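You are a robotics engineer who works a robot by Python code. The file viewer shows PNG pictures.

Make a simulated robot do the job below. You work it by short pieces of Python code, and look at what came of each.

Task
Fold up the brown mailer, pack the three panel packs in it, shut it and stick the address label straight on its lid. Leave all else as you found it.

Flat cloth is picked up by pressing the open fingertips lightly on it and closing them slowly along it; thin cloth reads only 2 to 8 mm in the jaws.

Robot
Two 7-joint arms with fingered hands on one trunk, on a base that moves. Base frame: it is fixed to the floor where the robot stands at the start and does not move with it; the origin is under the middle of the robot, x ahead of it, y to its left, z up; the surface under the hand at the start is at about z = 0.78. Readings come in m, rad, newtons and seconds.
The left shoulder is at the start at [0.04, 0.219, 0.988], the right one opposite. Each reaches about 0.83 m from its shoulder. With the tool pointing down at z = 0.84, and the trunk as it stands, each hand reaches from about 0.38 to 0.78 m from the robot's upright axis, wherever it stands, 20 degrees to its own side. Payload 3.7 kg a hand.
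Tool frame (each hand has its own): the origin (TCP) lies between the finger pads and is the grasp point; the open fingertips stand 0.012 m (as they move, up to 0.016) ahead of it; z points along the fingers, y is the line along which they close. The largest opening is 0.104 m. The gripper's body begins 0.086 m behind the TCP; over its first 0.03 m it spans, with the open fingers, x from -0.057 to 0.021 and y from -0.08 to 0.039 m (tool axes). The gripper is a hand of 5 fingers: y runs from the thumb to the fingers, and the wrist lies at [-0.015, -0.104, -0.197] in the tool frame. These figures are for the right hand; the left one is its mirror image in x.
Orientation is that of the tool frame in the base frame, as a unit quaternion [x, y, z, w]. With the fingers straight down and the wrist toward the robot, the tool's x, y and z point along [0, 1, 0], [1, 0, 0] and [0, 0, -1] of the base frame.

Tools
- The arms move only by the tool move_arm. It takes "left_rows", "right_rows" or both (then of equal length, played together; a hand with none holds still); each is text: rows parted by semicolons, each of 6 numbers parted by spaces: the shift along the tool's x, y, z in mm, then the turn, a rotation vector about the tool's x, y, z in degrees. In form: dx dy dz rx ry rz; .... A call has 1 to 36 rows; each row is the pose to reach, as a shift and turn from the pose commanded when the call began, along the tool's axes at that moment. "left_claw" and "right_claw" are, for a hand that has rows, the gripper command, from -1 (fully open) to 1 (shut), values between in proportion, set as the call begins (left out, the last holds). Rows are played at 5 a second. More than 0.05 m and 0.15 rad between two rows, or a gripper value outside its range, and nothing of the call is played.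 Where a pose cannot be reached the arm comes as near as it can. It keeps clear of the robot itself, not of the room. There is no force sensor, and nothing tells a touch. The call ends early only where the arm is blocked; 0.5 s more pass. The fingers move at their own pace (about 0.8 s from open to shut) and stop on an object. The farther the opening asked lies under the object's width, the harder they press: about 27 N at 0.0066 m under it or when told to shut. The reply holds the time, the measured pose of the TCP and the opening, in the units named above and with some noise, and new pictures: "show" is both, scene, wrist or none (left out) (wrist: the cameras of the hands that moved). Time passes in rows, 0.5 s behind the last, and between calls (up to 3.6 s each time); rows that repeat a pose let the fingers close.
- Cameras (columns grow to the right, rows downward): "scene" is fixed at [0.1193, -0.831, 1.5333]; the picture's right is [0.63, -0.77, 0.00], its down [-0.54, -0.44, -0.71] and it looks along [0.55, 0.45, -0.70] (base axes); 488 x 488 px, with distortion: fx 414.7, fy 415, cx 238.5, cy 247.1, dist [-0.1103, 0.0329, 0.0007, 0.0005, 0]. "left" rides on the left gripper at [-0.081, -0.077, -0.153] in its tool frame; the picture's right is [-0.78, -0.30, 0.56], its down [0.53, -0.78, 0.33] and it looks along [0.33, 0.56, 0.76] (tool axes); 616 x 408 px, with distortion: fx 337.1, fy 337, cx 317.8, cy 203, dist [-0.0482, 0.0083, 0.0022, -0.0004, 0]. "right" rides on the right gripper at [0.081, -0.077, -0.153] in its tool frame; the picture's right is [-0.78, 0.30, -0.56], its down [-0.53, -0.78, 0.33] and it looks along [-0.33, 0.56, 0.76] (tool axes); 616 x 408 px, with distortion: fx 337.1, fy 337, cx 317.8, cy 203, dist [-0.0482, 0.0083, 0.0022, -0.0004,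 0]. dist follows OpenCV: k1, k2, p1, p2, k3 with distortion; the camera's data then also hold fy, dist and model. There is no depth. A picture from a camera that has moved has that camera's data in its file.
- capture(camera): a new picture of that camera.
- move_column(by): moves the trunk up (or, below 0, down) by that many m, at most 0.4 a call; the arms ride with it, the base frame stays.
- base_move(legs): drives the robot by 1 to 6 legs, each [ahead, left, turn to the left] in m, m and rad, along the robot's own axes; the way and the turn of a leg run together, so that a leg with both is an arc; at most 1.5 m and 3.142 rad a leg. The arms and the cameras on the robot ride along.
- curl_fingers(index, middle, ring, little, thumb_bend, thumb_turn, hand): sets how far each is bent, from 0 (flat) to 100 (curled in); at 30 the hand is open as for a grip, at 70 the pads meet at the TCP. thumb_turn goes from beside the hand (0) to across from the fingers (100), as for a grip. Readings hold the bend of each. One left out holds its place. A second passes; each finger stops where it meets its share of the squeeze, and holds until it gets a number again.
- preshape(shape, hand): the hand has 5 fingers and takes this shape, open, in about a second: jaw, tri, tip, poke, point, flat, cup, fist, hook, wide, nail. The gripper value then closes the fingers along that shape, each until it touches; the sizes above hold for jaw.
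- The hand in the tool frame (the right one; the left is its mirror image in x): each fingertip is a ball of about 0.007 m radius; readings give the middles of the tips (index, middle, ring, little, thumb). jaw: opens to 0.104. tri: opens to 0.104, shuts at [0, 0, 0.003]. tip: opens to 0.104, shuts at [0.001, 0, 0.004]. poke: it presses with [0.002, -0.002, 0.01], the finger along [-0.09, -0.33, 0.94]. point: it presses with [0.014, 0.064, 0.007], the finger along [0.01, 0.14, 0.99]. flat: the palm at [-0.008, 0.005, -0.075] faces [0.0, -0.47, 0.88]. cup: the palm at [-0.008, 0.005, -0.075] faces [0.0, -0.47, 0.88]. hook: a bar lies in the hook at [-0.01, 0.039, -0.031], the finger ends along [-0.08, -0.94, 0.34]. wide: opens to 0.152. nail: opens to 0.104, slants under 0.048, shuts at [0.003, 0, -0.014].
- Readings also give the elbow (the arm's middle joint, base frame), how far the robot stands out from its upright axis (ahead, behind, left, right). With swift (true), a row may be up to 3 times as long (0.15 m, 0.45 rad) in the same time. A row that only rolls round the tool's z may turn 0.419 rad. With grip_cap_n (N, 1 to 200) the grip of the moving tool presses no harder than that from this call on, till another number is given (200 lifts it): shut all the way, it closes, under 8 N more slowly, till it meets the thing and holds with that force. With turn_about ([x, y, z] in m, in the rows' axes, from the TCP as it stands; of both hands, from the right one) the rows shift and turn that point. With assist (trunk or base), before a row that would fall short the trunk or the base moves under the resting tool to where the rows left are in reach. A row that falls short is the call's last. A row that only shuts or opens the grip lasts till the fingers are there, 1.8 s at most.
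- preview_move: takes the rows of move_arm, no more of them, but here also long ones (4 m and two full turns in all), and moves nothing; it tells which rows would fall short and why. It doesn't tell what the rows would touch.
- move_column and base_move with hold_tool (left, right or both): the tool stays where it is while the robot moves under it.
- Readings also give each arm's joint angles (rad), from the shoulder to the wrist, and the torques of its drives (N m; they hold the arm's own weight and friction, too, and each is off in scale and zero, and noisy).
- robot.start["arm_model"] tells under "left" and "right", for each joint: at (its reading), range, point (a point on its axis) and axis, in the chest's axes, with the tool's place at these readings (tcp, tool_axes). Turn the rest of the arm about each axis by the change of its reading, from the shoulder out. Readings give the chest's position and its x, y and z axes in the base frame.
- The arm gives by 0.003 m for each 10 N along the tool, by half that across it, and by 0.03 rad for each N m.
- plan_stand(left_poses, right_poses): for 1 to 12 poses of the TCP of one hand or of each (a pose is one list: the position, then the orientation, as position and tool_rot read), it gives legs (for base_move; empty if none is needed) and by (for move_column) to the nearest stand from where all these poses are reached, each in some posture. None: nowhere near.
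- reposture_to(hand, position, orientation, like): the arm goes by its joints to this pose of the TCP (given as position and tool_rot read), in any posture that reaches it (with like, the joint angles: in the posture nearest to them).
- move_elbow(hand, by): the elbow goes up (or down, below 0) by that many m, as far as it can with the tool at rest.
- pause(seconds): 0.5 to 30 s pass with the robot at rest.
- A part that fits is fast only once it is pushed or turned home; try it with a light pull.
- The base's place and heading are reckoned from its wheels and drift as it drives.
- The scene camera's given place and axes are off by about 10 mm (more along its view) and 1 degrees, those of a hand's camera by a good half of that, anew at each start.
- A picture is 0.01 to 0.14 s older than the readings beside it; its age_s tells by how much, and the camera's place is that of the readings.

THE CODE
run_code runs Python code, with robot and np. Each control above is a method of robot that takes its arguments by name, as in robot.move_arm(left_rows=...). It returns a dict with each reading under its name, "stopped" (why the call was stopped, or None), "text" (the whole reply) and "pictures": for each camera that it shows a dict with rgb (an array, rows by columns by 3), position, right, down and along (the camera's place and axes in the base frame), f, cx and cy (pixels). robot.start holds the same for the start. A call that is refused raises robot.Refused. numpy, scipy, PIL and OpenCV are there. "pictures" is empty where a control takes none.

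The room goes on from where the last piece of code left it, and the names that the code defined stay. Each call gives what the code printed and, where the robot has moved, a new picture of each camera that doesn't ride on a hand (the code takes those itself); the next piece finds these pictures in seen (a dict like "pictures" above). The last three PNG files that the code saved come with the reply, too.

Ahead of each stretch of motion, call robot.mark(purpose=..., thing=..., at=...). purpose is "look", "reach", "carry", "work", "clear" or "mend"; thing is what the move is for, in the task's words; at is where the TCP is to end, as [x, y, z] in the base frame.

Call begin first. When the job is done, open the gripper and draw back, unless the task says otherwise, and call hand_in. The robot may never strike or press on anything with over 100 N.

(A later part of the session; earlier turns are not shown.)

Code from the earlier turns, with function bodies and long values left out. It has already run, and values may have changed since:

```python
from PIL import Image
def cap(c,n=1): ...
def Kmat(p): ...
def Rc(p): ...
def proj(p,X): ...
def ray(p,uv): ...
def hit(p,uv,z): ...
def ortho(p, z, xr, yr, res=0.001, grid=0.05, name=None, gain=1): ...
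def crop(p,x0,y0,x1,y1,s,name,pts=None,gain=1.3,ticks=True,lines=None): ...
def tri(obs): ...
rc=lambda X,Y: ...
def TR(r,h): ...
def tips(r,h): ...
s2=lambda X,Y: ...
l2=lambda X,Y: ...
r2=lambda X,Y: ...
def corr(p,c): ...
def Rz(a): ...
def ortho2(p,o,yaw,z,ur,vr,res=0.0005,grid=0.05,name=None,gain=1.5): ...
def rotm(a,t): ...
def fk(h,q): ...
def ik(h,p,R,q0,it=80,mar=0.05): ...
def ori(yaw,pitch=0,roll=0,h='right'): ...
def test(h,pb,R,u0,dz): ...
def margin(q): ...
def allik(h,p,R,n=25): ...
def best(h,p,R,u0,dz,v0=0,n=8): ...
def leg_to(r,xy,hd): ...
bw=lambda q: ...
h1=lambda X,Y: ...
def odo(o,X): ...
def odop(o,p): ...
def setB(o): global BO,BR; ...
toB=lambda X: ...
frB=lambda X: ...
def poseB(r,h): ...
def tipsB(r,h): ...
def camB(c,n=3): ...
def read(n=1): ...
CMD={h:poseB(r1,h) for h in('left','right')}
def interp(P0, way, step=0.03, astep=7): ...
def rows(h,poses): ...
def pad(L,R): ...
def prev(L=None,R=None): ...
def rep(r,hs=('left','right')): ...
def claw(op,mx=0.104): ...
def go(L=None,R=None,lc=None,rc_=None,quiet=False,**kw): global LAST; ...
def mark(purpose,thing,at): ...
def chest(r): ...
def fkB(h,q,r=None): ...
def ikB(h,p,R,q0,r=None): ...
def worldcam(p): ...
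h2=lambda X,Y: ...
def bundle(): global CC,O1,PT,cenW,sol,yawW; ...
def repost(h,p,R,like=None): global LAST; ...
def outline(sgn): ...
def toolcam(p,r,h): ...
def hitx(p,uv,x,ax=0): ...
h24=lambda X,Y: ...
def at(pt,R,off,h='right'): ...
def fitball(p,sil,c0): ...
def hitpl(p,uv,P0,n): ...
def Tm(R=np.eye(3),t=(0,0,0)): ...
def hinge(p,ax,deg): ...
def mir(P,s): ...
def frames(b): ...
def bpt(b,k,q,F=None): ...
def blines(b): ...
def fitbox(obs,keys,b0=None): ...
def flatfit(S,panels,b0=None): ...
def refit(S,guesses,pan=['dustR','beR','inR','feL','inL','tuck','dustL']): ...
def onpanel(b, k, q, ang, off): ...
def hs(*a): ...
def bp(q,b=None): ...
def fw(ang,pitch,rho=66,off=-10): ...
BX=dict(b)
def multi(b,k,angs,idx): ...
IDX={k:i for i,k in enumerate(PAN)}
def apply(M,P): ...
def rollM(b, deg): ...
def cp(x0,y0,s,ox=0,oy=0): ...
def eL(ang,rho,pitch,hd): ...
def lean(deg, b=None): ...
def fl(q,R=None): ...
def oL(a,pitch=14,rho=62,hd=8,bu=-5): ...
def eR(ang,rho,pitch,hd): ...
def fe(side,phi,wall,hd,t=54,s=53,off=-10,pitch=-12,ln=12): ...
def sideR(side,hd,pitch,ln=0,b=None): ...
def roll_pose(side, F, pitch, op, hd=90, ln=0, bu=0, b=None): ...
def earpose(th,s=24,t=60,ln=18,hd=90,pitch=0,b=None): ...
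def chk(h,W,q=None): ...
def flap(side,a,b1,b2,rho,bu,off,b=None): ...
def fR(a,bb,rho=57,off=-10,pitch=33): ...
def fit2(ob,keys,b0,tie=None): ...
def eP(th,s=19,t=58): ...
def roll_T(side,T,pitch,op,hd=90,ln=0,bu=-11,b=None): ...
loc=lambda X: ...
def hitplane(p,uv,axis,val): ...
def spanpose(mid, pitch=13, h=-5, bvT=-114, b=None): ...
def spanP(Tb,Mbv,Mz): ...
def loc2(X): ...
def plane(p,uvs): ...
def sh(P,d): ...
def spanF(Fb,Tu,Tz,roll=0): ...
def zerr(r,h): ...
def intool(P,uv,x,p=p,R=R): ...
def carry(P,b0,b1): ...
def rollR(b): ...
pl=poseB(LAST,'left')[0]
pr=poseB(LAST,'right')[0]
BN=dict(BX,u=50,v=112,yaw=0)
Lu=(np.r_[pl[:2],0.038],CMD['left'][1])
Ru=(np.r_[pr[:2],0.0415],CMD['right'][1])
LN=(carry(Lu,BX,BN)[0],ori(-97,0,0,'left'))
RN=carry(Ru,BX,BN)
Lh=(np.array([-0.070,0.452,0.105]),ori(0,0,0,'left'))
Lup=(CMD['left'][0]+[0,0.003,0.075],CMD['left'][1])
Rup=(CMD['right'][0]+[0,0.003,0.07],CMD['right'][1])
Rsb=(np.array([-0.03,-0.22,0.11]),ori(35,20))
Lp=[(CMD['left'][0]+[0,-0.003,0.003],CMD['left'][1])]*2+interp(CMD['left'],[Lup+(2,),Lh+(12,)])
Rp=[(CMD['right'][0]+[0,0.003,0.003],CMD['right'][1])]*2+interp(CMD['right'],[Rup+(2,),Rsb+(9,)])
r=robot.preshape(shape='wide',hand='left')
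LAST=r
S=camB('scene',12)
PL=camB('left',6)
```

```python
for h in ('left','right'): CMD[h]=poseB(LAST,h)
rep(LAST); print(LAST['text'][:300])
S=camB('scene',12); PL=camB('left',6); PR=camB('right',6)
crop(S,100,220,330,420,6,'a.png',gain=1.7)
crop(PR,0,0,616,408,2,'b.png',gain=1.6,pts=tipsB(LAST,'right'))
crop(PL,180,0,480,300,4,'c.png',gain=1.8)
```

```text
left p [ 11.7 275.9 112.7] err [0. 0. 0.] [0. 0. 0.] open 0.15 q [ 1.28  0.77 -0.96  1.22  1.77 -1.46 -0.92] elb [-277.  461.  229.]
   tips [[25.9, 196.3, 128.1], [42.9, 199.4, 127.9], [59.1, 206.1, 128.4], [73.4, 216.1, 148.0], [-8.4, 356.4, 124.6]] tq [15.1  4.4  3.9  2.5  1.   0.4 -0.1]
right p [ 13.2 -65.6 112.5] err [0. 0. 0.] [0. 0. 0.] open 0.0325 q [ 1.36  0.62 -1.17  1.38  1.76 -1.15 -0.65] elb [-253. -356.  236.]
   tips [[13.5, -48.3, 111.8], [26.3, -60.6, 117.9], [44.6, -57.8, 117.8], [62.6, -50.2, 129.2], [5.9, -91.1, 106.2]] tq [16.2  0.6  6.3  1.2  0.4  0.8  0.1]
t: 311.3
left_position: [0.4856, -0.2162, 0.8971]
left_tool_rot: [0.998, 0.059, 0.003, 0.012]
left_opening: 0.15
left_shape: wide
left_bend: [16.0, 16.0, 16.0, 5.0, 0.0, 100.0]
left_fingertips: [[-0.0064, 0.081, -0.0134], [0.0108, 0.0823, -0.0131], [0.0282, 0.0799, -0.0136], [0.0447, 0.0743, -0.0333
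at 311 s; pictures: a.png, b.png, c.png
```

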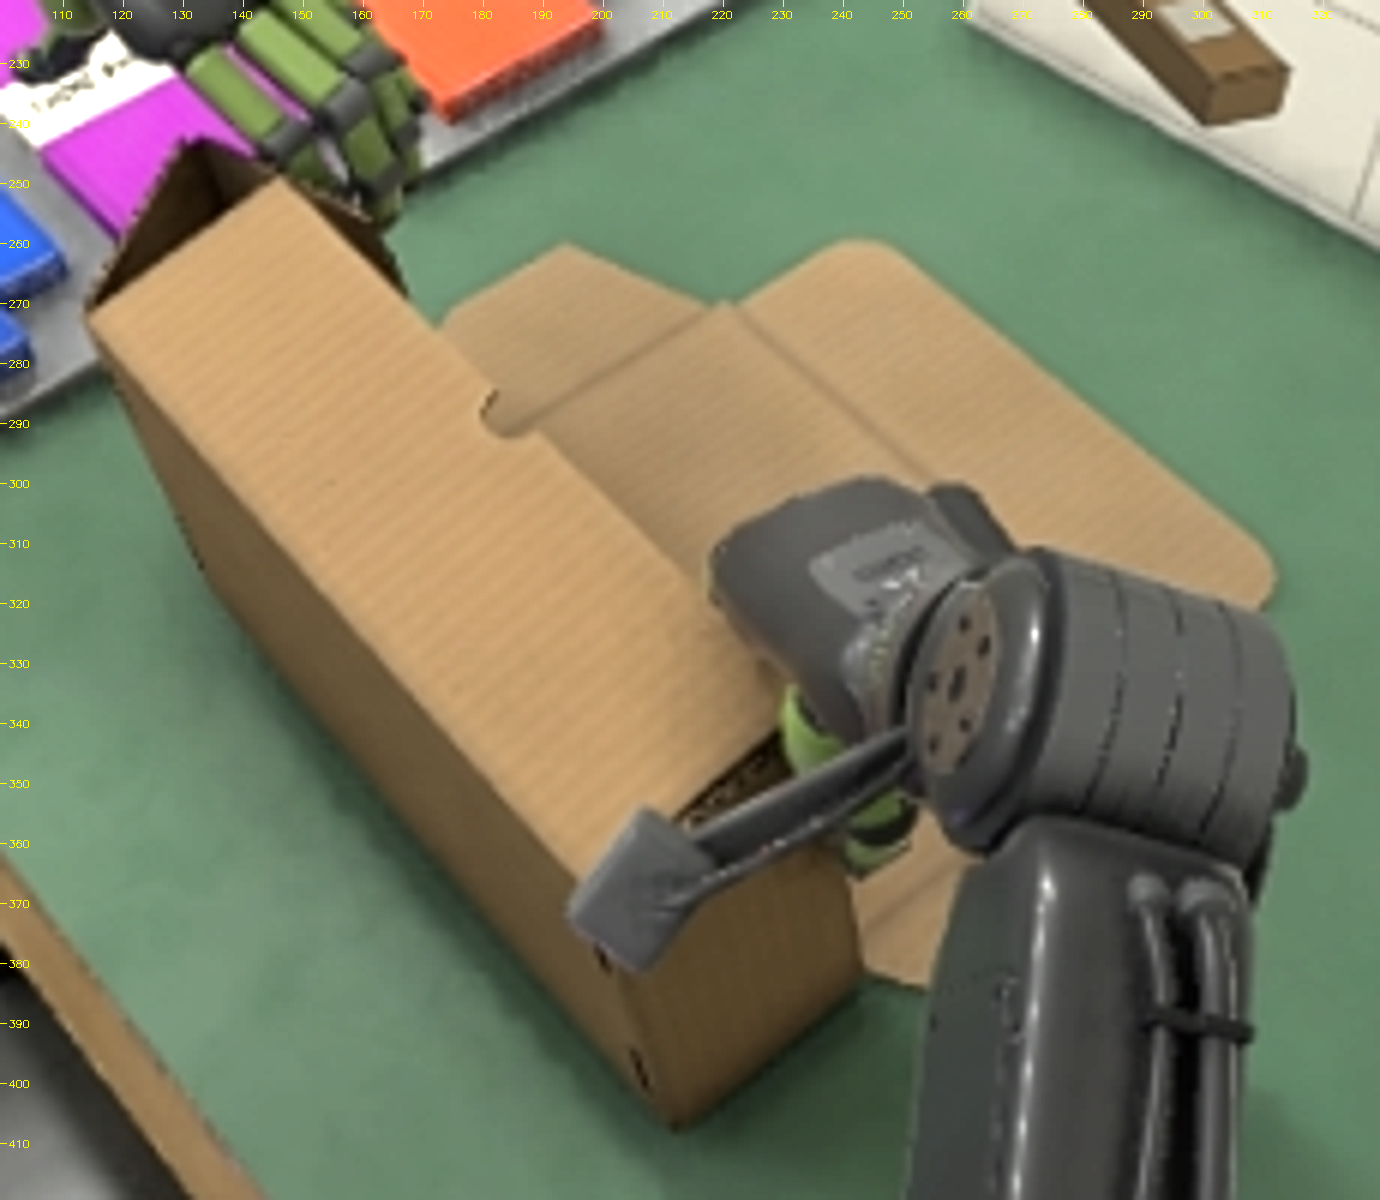

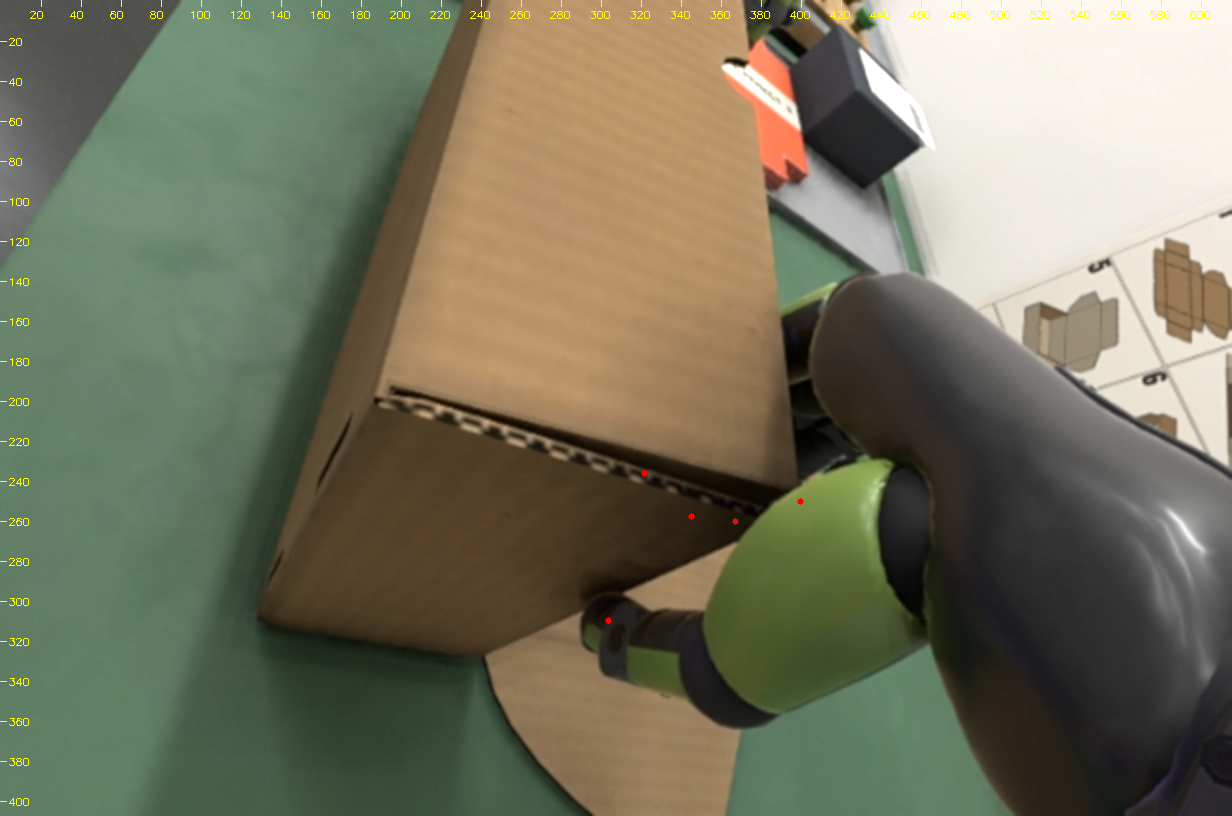

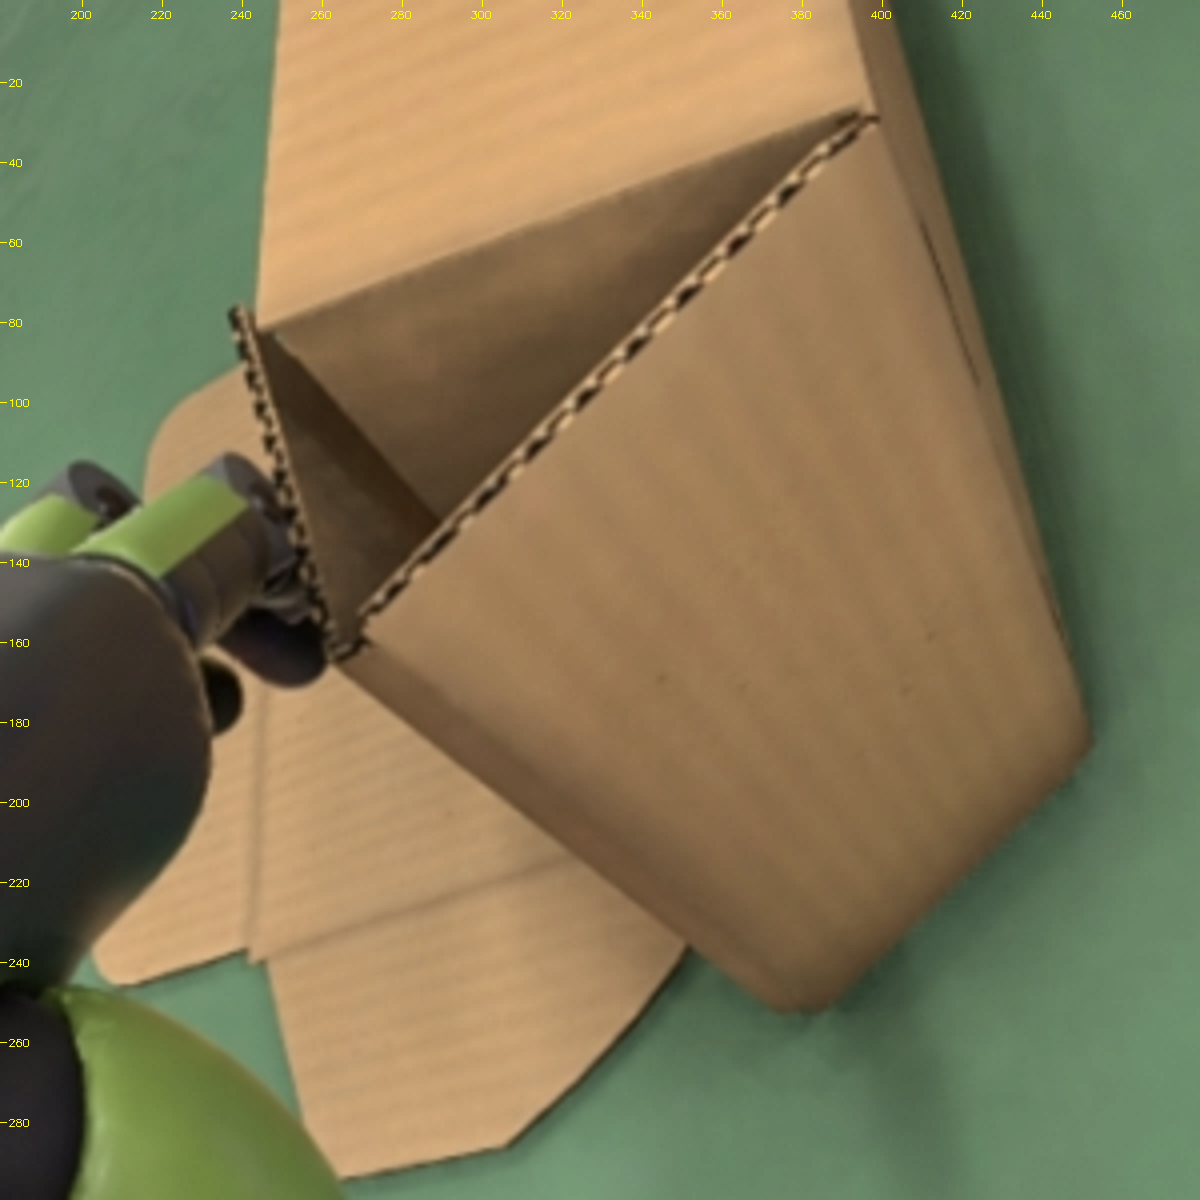

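```python
print(LAST['right_fingertips'],LAST['right_bend'])
fa=cp(100,220,6); rb=cp(0,0,2); lb=cp(180,0,4)
ob=[(S,'front',(-80.5,134,-3),fa(86,320)),(S,'front',(-158.5,134,-3),fa(278,176)),(S,'outR',(82,-139,-3),fa(679,1130)),(S,'outR',(82,-215,-3),fa(862,975)),(S,'dustL',(286,196,0),fa(566,244)),(S,'lid',(317,126.5,0),fa(724,301)),(S,'outL',(-82,215,0),fa(190,141))]
ob+=[(PR,'outR',(-82,-139,-2),rb(378,402)),(PR,'outR',(82,-139,-3),rb(258,615)),(PR,'outR',(82,-215,-3),rb(484,657)),(PR,'front',(-158.5,-134,-3),rb(797,488)),(PR,'front',(-80.5,-134,-3),rb(392,387))]
ob+=[(PL,'outL',(-82,139,-2),lb(872,118)),(PL,'outL',(82,139,-3),lb(1095,742)),(PL,'outL',(82,215,-3),lb(824,1008)),(PL,'outL',(-82,215,-2),lb(366,638)),(PL,'inL',(-75.5,298,-2),lb(238,315)),(PL,'front',(-158.5,134,-3),lb(256,333)),(PL,'dustL',(286,196,0),lb(342,1178)),(PL,'lid',(317,126.5,0),lb(250,962))]
b0=dict(BX,u=-50,v=60,z=81,tilt=90,yaw=0,outL=58,topL=55,inL=60,front=88,back=90,lid=0)
b=fit2(ob,['u','v','z','yaw','tilt','outL','topL','front','outR','lid'],b0,{'inL':'topL'})
BT=dict(b)
def locb(X,b): T=np.linalg.inv(frames(b)['base']); return (T[:3,:3]@X+T[:3,3])*1000
for h in ('right','left'): print(h,[locb(x,BT).round(1) for x in tipsB(LAST,h)],locb(CMD[h][0],BT).round(1))
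crop(S,100,220,330,420,5,'a.png',gain=1.7,lines=blines(BT))
crop(PR,100,0,500,408,2.5,'b.png',gain=2.2,pts=tipsB(LAST,'right'),lines=[blines(BT)[IDX[k]] for k in ('outR','inR','front')])
crop(PR,340,130,450,290,7,'c.png',gain=3.5)
```

```text
[[0.0047, 0.0165, 0.0026], [-0.0112, 0.0091, -0.004], [-0.0279, 0.0169, -0.0025], [-0.0433, 0.0306, -0.012], [-0.0002, -0.0271, 0.0032]] [64.0, 72.0, 64.0, 54.0, 55.0, 100.0]
{'u': -63.7, 'v': 57.6, 'z': 80.1, 'yaw': -1.7, 'tilt': 84.3, 'outL': 56.6, 'topL': 53.6, 'front': 87.3, 'outR': 91.2, 'lid': -9.0} res [0.1, -1.3, 1.1, 0.4, 0.6, 1.3, -0.1, 0.6, -0.3, 0.4, 0.3, 0.7, -1.3, -0.3, 1.1, 5.8, 1.0, 6.7, -3.5, -0.2, -4.8, -0.6, -0.1, -8.3, -0.6, 1.3, 0.7, 3.8, 0.9, 1.5, 1.0, -3.3, -1.3, -7.0, -0.6, -0.6, -5.1, 1.6, 0.6, -0.6]
right [array([ -23.5, -103.5,   83.2]), array([ -28.3, -115.4,   96.8]), array([ -26.4, -112.1,  114.9]), array([ -36. , -103.9,  133.7]), array([ -18.6, -146.6,   76.3])] [ -24.3 -120.9   83.4]
left [array([-39.2, 141.3,  89.7]), array([-37.4, 144.9, 106.5]), array([-36.3, 152.1, 122.5]), array([-54.5, 162.6, 138.4]), array([-39.7, 300.3,  50.5])] [-25.6 220.5  71.7]
at 311 s; pictures: a.png, b.png, c.png
```

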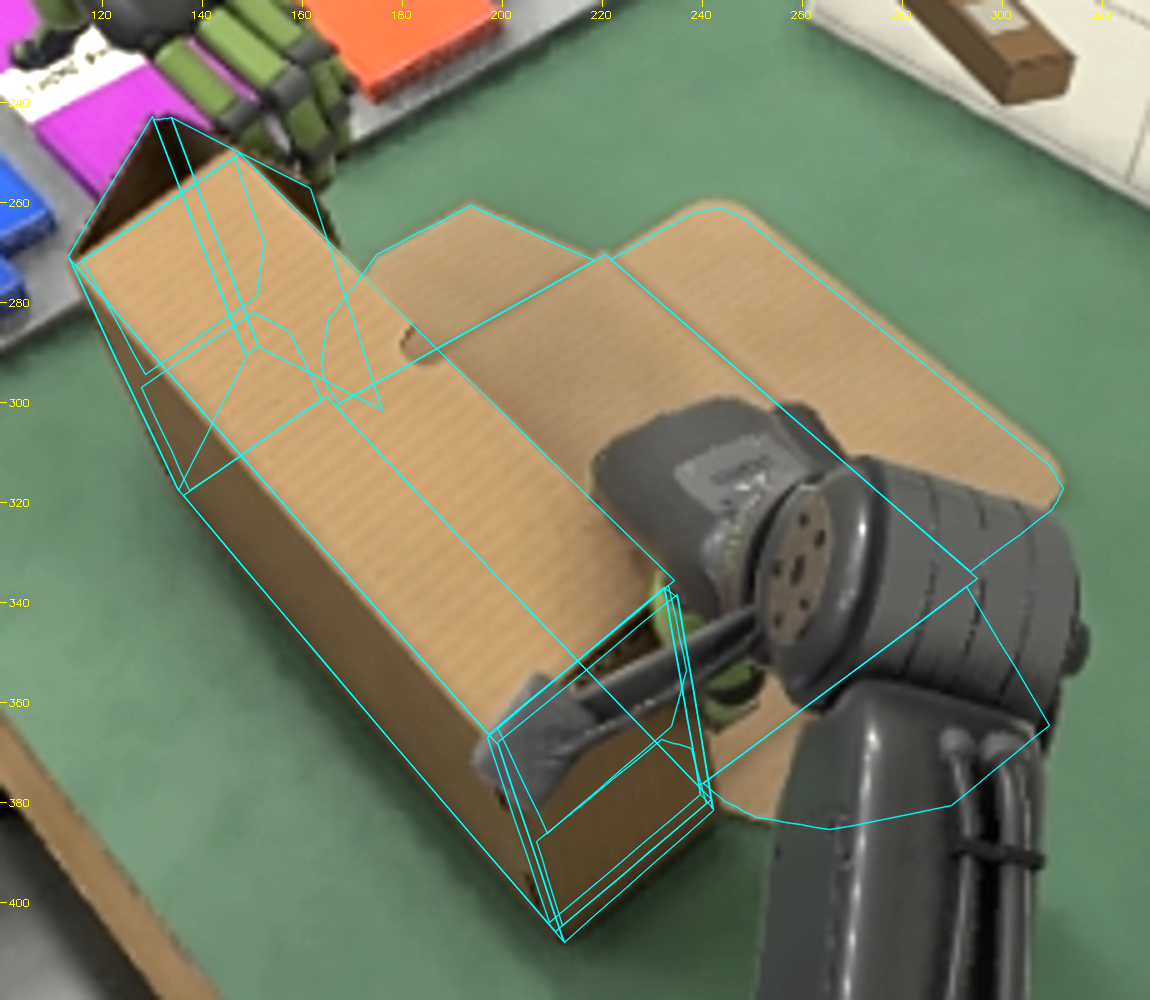

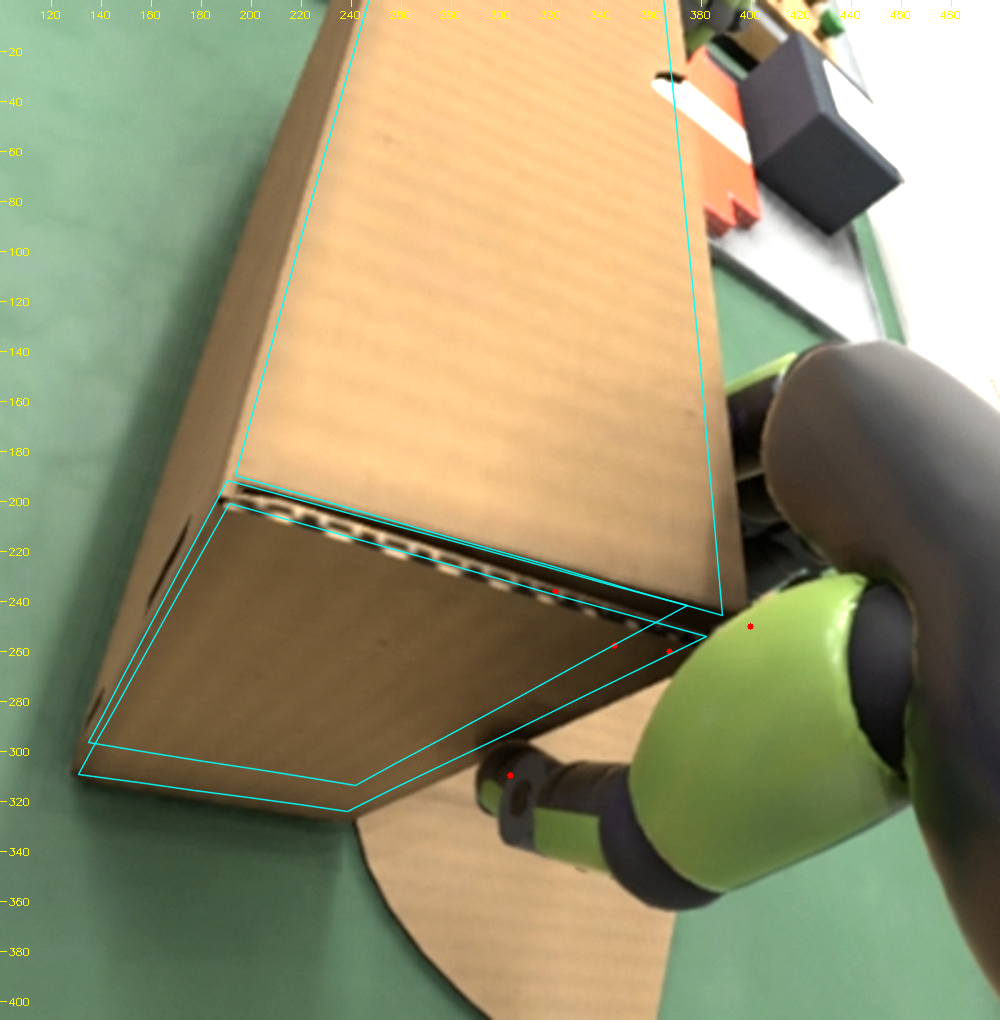

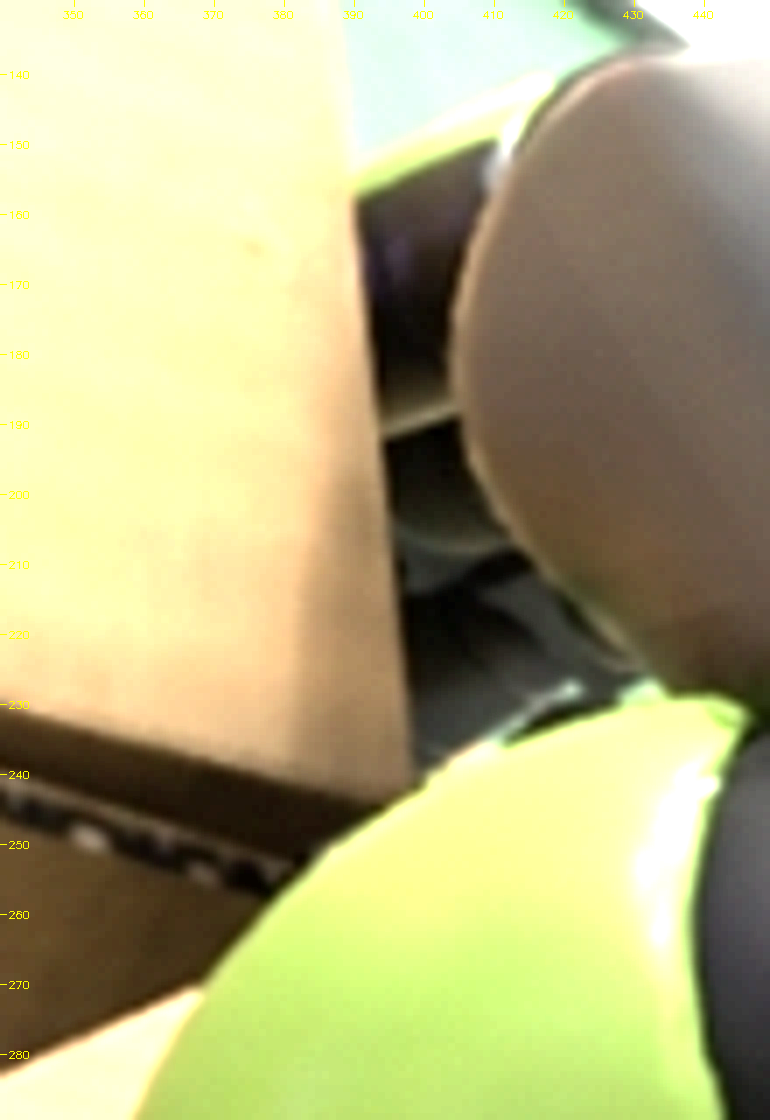

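```python
PR=camB('right',20); S=camB('scene',20); PL=camB('left',10)
def gam(p,g=0.55):
    q=dict(p); q['rgb']=(255*(p['rgb']/255.)**g).astype(np.uint8); return q
ls=[blines(dict(BT,topR=a,inR=a))[IDX['inR']] for a in (20,32,45)]
Image.fromarray(hs(crop(gam(PR),360,120,460,280,7,None,gain=1.4),crop(gam(PR),360,120,460,280,7,None,gain=1.4,lines=ls))).save('a.png')
Image.fromarray(hs(crop(gam(S),200,285,270,385,11,None,gain=1.2),crop(gam(S),200,285,270,385,11,None,gain=1.2,lines=ls))).save('b.png')
Image.fromarray(hs(crop(gam(PR),120,180,220,320,7,None,gain=1.5),crop(gam(S),190,365,220,410,20,None,gain=1.5))).save('c.png')
```

```text
at 311 s; pictures: a.png, b.png, c.png
```

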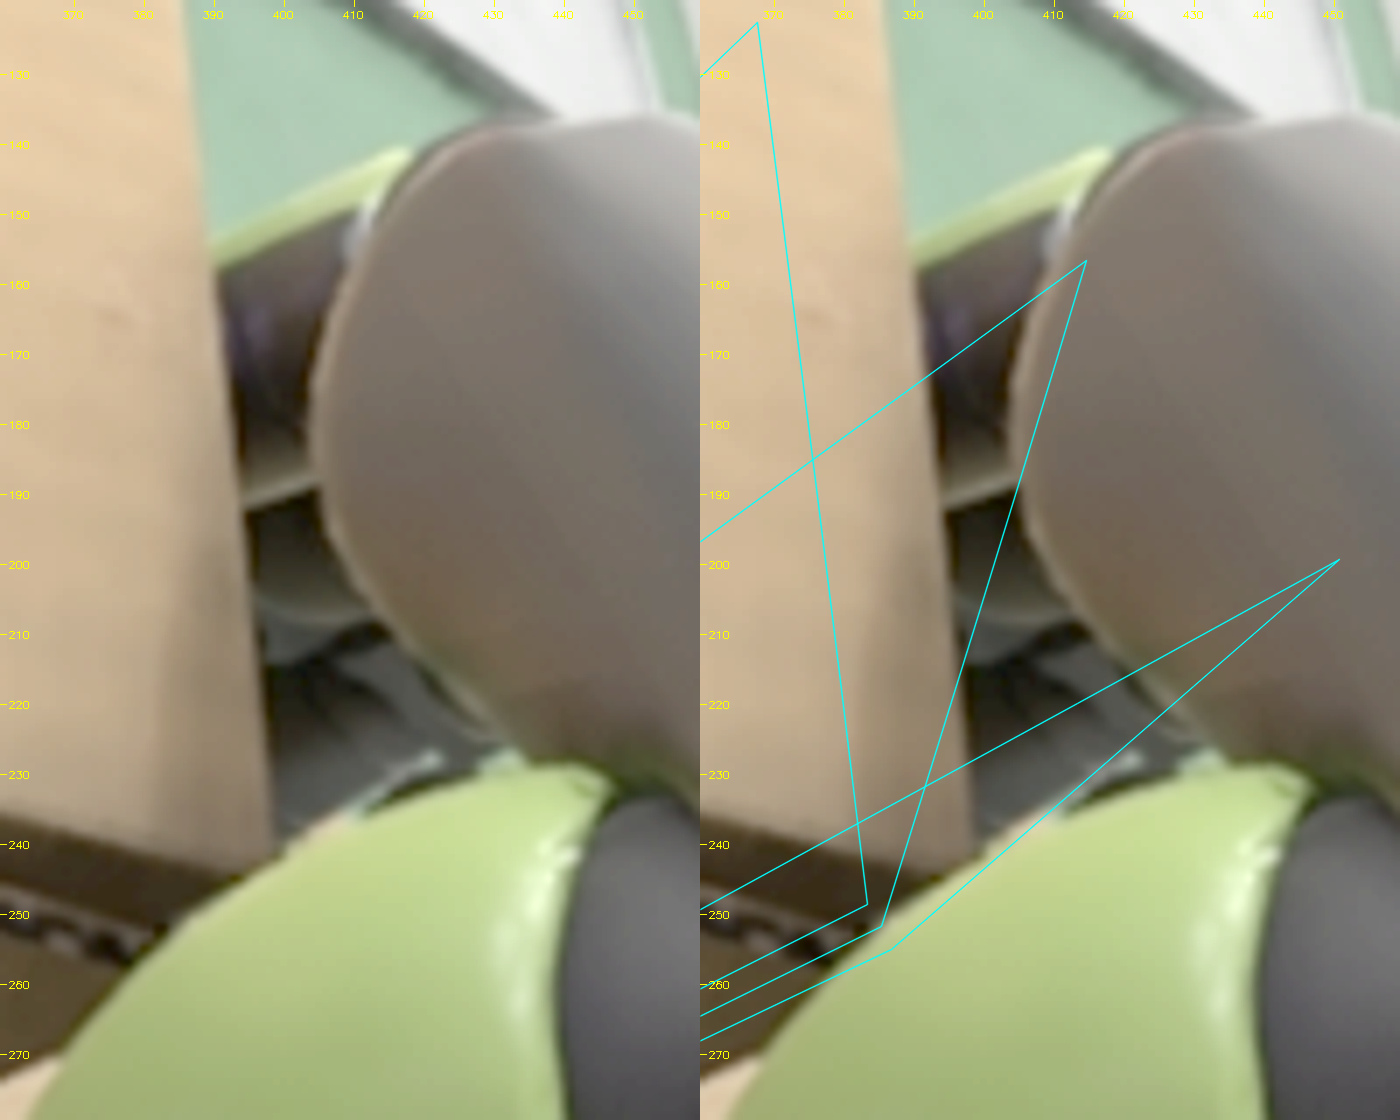

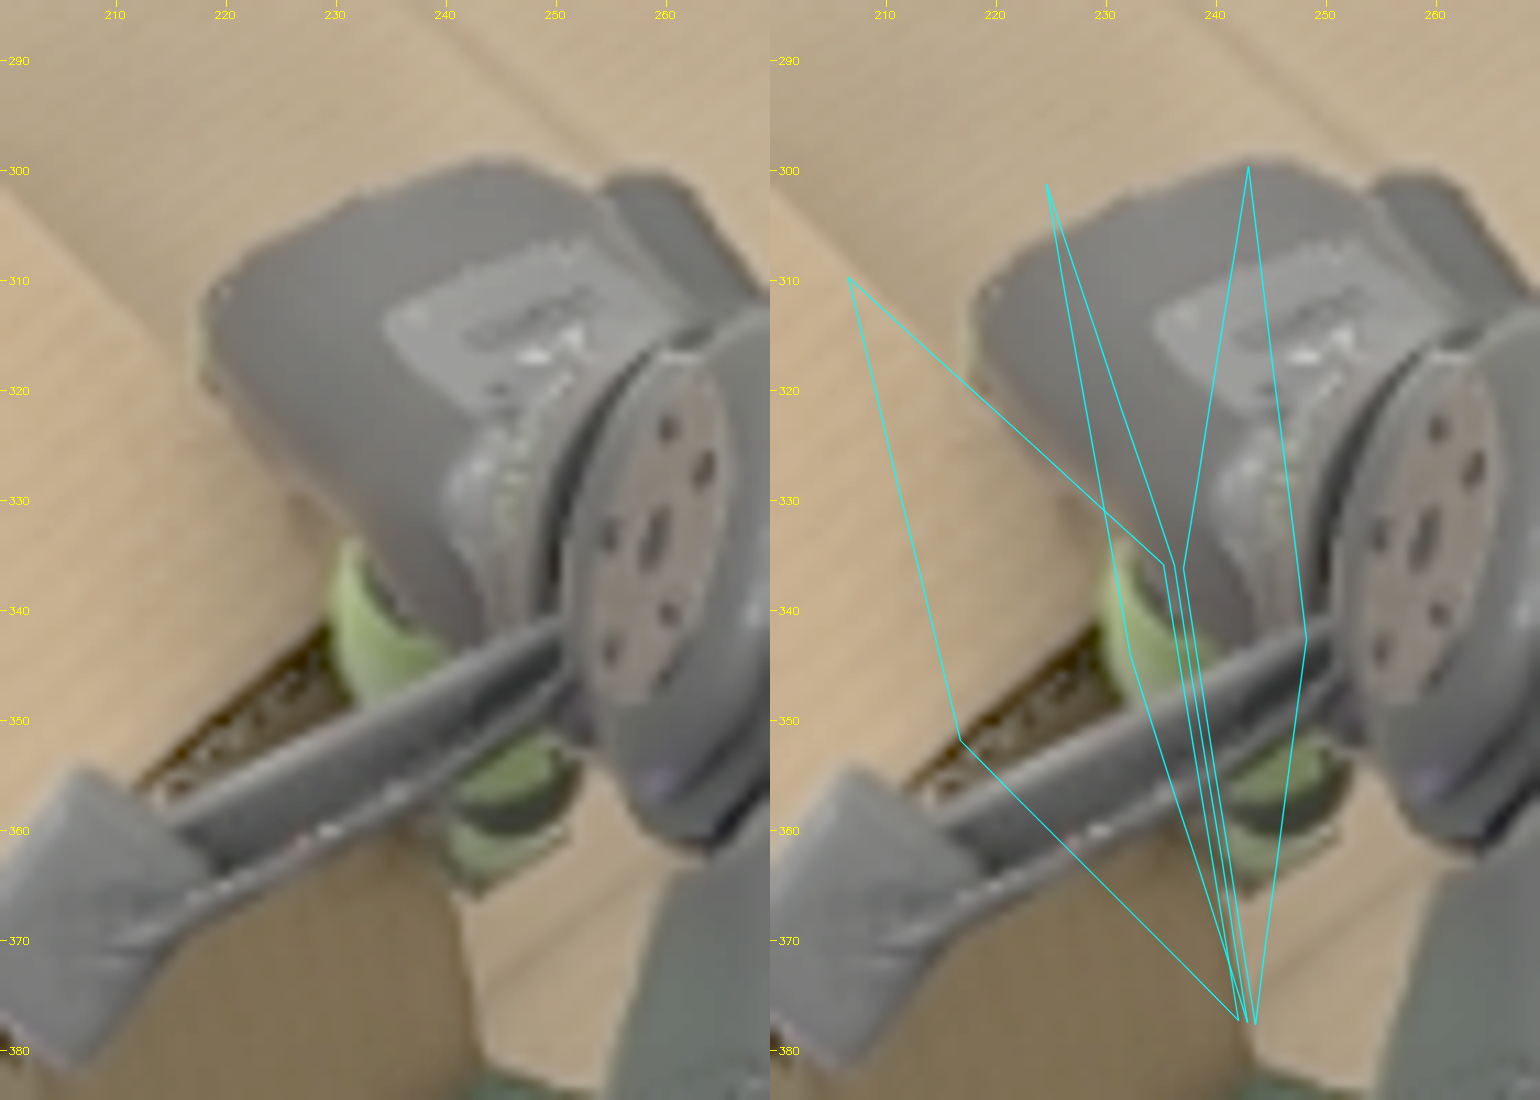

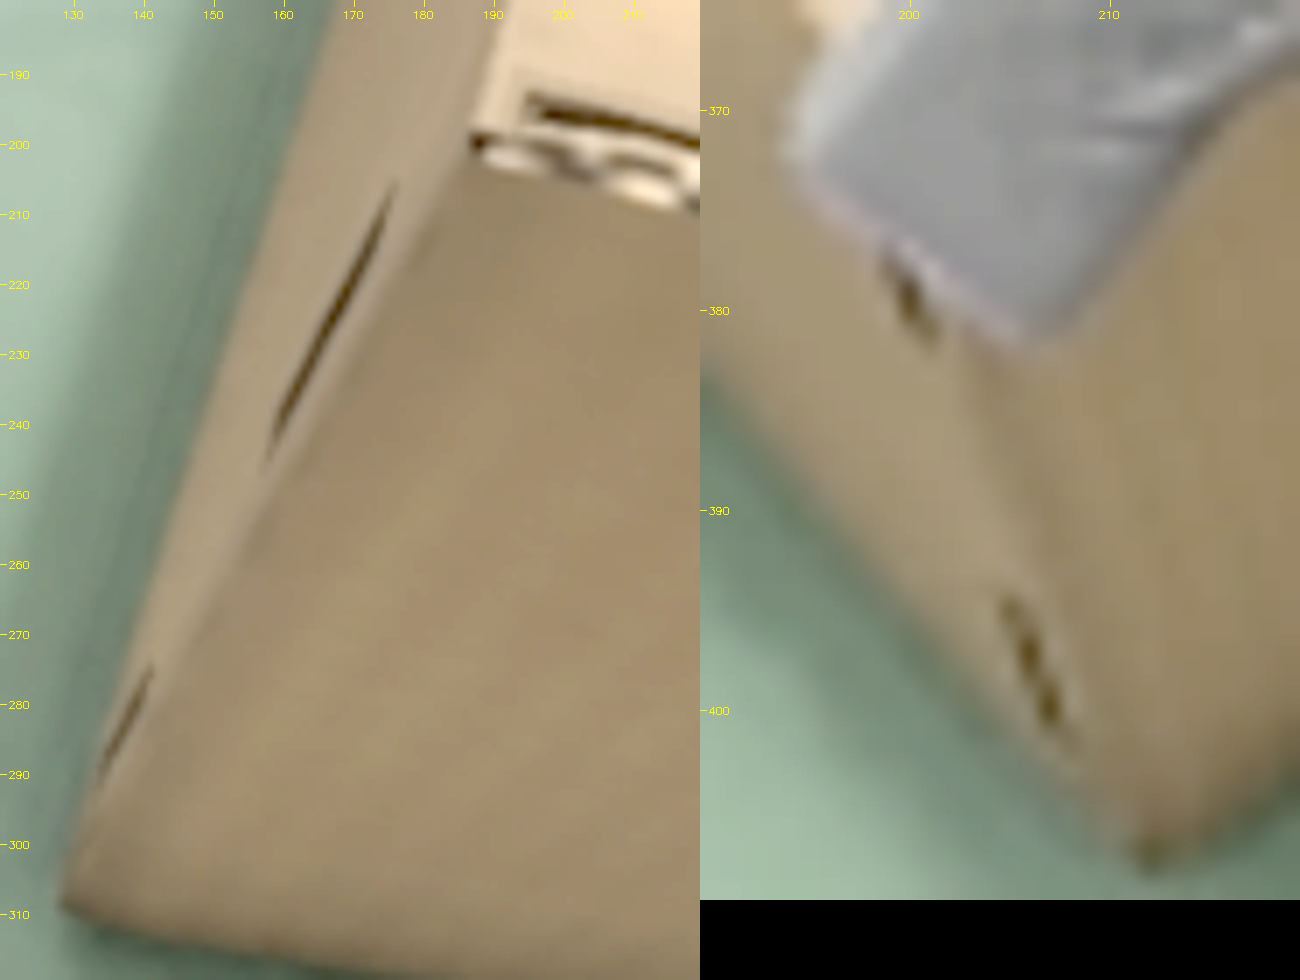

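```python
c0=bpt(BT,'front',(-80.5,25,-3))[0]; c1=bpt(BT,'front',(-160,25,-1.5))[0]; print(c0*1000,c1*1000, bpt(BT,'base',(-80.5,25,-3))[0]*1000, bpt(BT,'base',(80.5,25,-3))[0]*1000)
G=(np.array([(c0[0]-0.003+c1[0])/2,c0[1],0.156]),ori(BT['yaw'],0,0,'left'))
Lh=(G[0]+[0,0,0.052],G[1])
L0=CMD['left']; R0=CMD['right']
Lp=interp(L0,[(L0[0]+[0.008,0,0.035],L0[1],1),(L0[0]+[0.006,-0.01,0.08],L0[1],1),(L0[0]+[0,-0.04,0.105],ori(-66,0,0,'left'),2),Lh+(8,)])
Rsb=(np.array([0.0,-0.21,0.13]),ori(60,15))
Rp=interp(R0,[(R0[0]+[0.012,0,0],R0[1],1),(R0[0]+[0.03,-0.003,0.005],R0[1],1),(R0[0]+[0.035,-0.04,0.012],R0[1],1),(np.array([0.04,-0.17,0.13]),ori(70,8),3),Rsb+(3,)])
def boxat(tilt,pivu,pivz=0.0,v=BT['v'],yaw=BT['yaw']):
    b=dict(BT,tilt=tilt,yaw=yaw,u=0,v=v,z=0); p=bpt(b,'base',(82,0,-3))[0]*1000; b['u']=pivu-p[0]; b['z']=pivz-3.5-p[2]; return b
p0=bpt(BT,'base',(82,0,-3))[0]*1000; print(p0)
seq=[(76,p0[0]+14,3),(68,p0[0]+32,4),(60,p0[0]+54,4),(52,p0[0]+78,4),(44,p0[0]+102,4),(36,p0[0]+124,4),(28,p0[0]+146,3),(22,p0[0]+160,2),(16,p0[0]+170,0)]
UP=[carry(G,BT,boxat(t,u,z,v=BT['v']+30*(84-t)/68)) for t,u,z in seq]
q=chk('left',Lp[::2]+[Lh,G]+UP); chk('right',Rp[::2]); prev(L=Lp+[G]+UP,R=Rp)
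for P in UP: print((P[0]*1000).round(0),'wrist',((P[0]+P[1]@[0.015,-0.104,-0.197])*1000).round(0),'cam',((P[0]+P[1]@[-0.081,-0.077,-0.153])*1000).round(0),'thumb',((P[0]+P[1]@[0,-0.06,0])*1000).round(0))
```

```text
[-71.388  82.852 163.212] [  7.442  80.481 173.35 ] [-73.933  82.929 159.947] [-57.98   82.449  -0.26 ]
[-58.584  57.456  -1.753]
[ 20. 276. 148.] [ 1.36  0.74 -0.96  1.16  1.77 -1.52 -0.91] e 0.0001 m 0.48 elb [-263.  454.  247.]
[ 15. 251. 205.] [ 1.47  0.71 -0.97  1.22  1.74 -1.56 -0.7 ] e 0.0002 m 0.45 elb [-255.  447.  273.]
[  6. 217. 217.] [ 1.49  0.72 -1.    1.41  1.64 -1.46 -0.33] e 0.0000 m 0.55 elb [-257.  451.  277.]
[ -5. 179. 214.] [ 1.51  0.72 -1.07  1.61  1.45 -1.39  0.13] e 0.0000 m 0.61 elb [-255.  449.  281.]
[-17. 140. 212.] [ 1.56  0.65 -1.15  1.73  1.25 -1.45  0.6 ] e 0.0000 m 0.55 elb [-242.  430.  291.]
[-28. 102. 209.] [ 1.61  0.51 -1.22  1.78  1.1  -1.61  1.01] e 0.0000 m 0.40 elb [-221.  393.  303.]
[-33.  83. 208.] [ 1.63  0.43 -1.25  1.77  1.06 -1.7   1.19] e 0.0000 m 0.31 elb [-211.  368.  309.]
[-33.  83. 156.] [ 1.53  0.46 -1.31  1.82  0.97 -1.63  1.24] e 0.0001 m 0.37 elb [-213.  375.  281.]
[-43.  87. 159.] [ 1.53  0.5  -1.34  1.98  0.83 -1.63  1.34] e 0.0000 m 0.37 elb [-219.  389.  278.]
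[-47.  91. 159.] [ 1.51  0.54 -1.39  2.09  0.67 -1.63  1.42] e 0.0001 m 0.37 elb [-225.  399.  272.]
[-47.  94. 154.] [ 1.48  0.57 -1.46  2.18  0.47 -1.63  1.49] e 0.0001 m 0.33 elb [-229.  407.  263.]
[-44.  98. 147.] [ 1.44  0.59 -1.54  2.23  0.24 -1.63  1.55] e 0.0001 m 0.28 elb [-234.  413.  249.]
[-39. 102. 137.] [ 1.38  0.6  -1.63  2.25 -0.01 -1.62  1.62] e 0.0001 m 0.27 elb [-239.  416.  234.]
[-35. 106. 124.] [ 1.32  0.61 -1.73  2.22 -0.26 -1.62  1.68] e 0.0001 m 0.29 elb [-244.  418.  216.]
[-30. 110. 107.] [ 1.25  0.61 -1.82  2.15 -0.51 -1.62  1.77] e 0.0001 m 0.36 elb [-250.  417.  196.]
[-26. 113.  93.] [ 1.2   0.59 -1.88  2.07 -0.69 -1.63  1.84] e 0.0000 m 0.38 elb [-253.  414.  182.]
[-25. 116.  77.] [ 1.15  0.57 -1.93  1.98 -0.85 -1.66  1.92] e 0.0001 m 0.35 elb [-256.  408.  166.]
[ 25. -66. 113.] [ 1.36  0.59 -1.17  1.3   1.77 -1.16 -0.7 ] e 0.0000 m 0.84 elb [-243. -346.  238.]
[  48. -106.  125.] [ 1.39  0.58 -1.14  1.14  1.82 -1.25 -0.84] e 0.0002 m 0.76 elb [-242. -345.  247.]
[  43. -149.  128.] [ 1.38  0.67 -1.11  1.15  1.86 -1.27 -0.86] e 0.0001 m 0.73 elb [-258. -369.  247.]
[  27. -183.  130.] [ 1.32  0.81 -1.07  1.27  1.9  -1.22 -0.82] e 0.0001 m 0.79 elb [-287. -403.  240.]
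[   0. -210.  130.] [ 1.22  0.99 -1.02  1.47  1.93 -1.08 -0.74] e 0.0001 m 0.93 elb [-335. -441.  233.]
every row is in reach
left fingertips at the last pose, as now bent (base frame): [[0.445, -0.379, 0.943], [0.448, -0.363, 0.944], [0.448, -0.345, 0.945], [0.432, -0.325, 0.944], [0.386, -0.362, 0.79]]
right fingertips at the last pose, as now bent (base frame): [[0.415, -0.675, 0.918], [0.424, -0.691, 0.919], [0.439, -0.697, 0.92], [0.455, -0.703, 0.934], [0.389, -0.717, 0.904]]
[-43.  87. 159.] wrist [-173.  106.  339.] cam [-143.    9.  299.] thumb [-102.   89.  150.]
[-47.  91. 159.] wrist [-201.  110.  319.] cam [-166.   13.  284.] thumb [-104.   92.  142.]
[-47.  94. 154.] wrist [-222.  115.  291.] cam [-182.   18.  262.] thumb [-101.   96.  130.]
[-44.  98. 147.] wrist [-236.  119.  258.] cam [-193.   22.  235.] thumb [-94. 100. 115.]
[-39. 102. 137.] wrist [-245.  123.  219.] cam [-199.   26.  203.] thumb [-85. 104.  98.]
[-35. 106. 124.] wrist [-251.  128.  177.] cam [-203.   30.  168.] thumb [-75. 107.  79.]
[-30. 110. 107.] wrist [-251.  132.  130.] cam [-202.   34.  128.] thumb [-63. 111.  57.]
[-26. 113.  93.] wrist [-248.  134.   93.] cam [-200.   37.   96.] thumb [-54. 114.  40.]
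[-25. 116.  77.] wrist [-246.  137.   54.] cam [-198.   40.   62.] thumb [-47. 116.  22.]
at 311 s; pictures: scene
```

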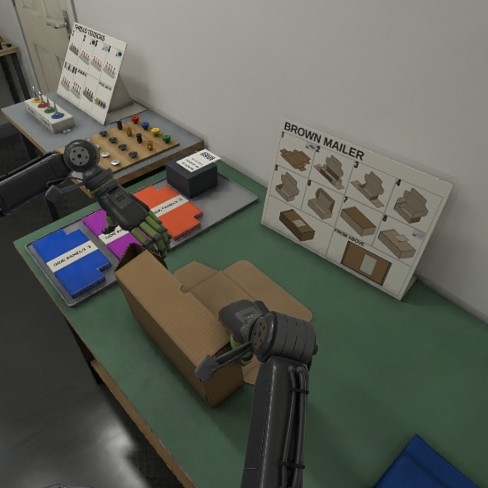

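```python
mark('mend','mailer',G[0])
r=go(L=Lp[:3],R=Rp[:3],lc=claw(0.112,0.152),rc_=claw(0.056)); print(r['left_fingertips'],r['right_fingertips'])
S=camB('scene',8); PL=camB('left',4); PR=camB('right',6)
crop(S,100,190,330,420,4.5,'a.png',gain=1.7,lines=blines(BT))
crop(gam(PR,0.75),0,0,616,408,2,'b.png',gain=1.4)
crop(PL,0,0,616,408,2,'c.png',gain=1.4)
```

```text
left p [ 15.  250.3 205.6] err [ 0.3 -0.6  0.4] [ 0.3 -0.2  0.1] open 0.109 q [ 1.48  0.72 -0.98  1.22  1.75 -1.55 -0.7 ] elb [-257.  448.  277.]
   tips [[29.0, 192.6, 203.2], [45.9, 194.5, 204.8], [62.4, 198.8, 208.1], [75.5, 206.8, 229.2], [-5.8, 310.3, 205.7]] tq [15.6  2.   3.7  1.4  0.8  0.4 -0.2]
right p [  46.1 -106.8  124.8] err [-2.1 -1.2  0.3] [-0.1  0.  -0.1] open 0.0554 q [ 1.39  0.59 -1.12  1.16  1.81 -1.25 -0.82] elb [-244. -347.  245.]
   tips [[51.4, -71.3, 124.8], [66.8, -76.0, 124.8], [82.6, -80.4, 129.8], [96.0, -84.2, 142.0], [36.0, -141.0, 117.3]] tq [17.2  0.3  5.9  1.4  0.7  0.6  0. ]
[[-0.0059, 0.0591, 0.0029], [0.0106, 0.0629, 0.0015], [0.0276, 0.0644, -0.0017], [0.0428, 0.0614, -0.0227], [0.0003, -0.0635, -0.0006]] [[0.0052, 0.0353, 0.004], [-0.0109, 0.0352, 0.0044], [-0.0274, 0.0361, -0.0001], [-0.0417, 0.0377, -0.0117], [0.0, -0.0363, 0.0034]]
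at 313 s; pictures: scene, a.png, b.png, c.png
```

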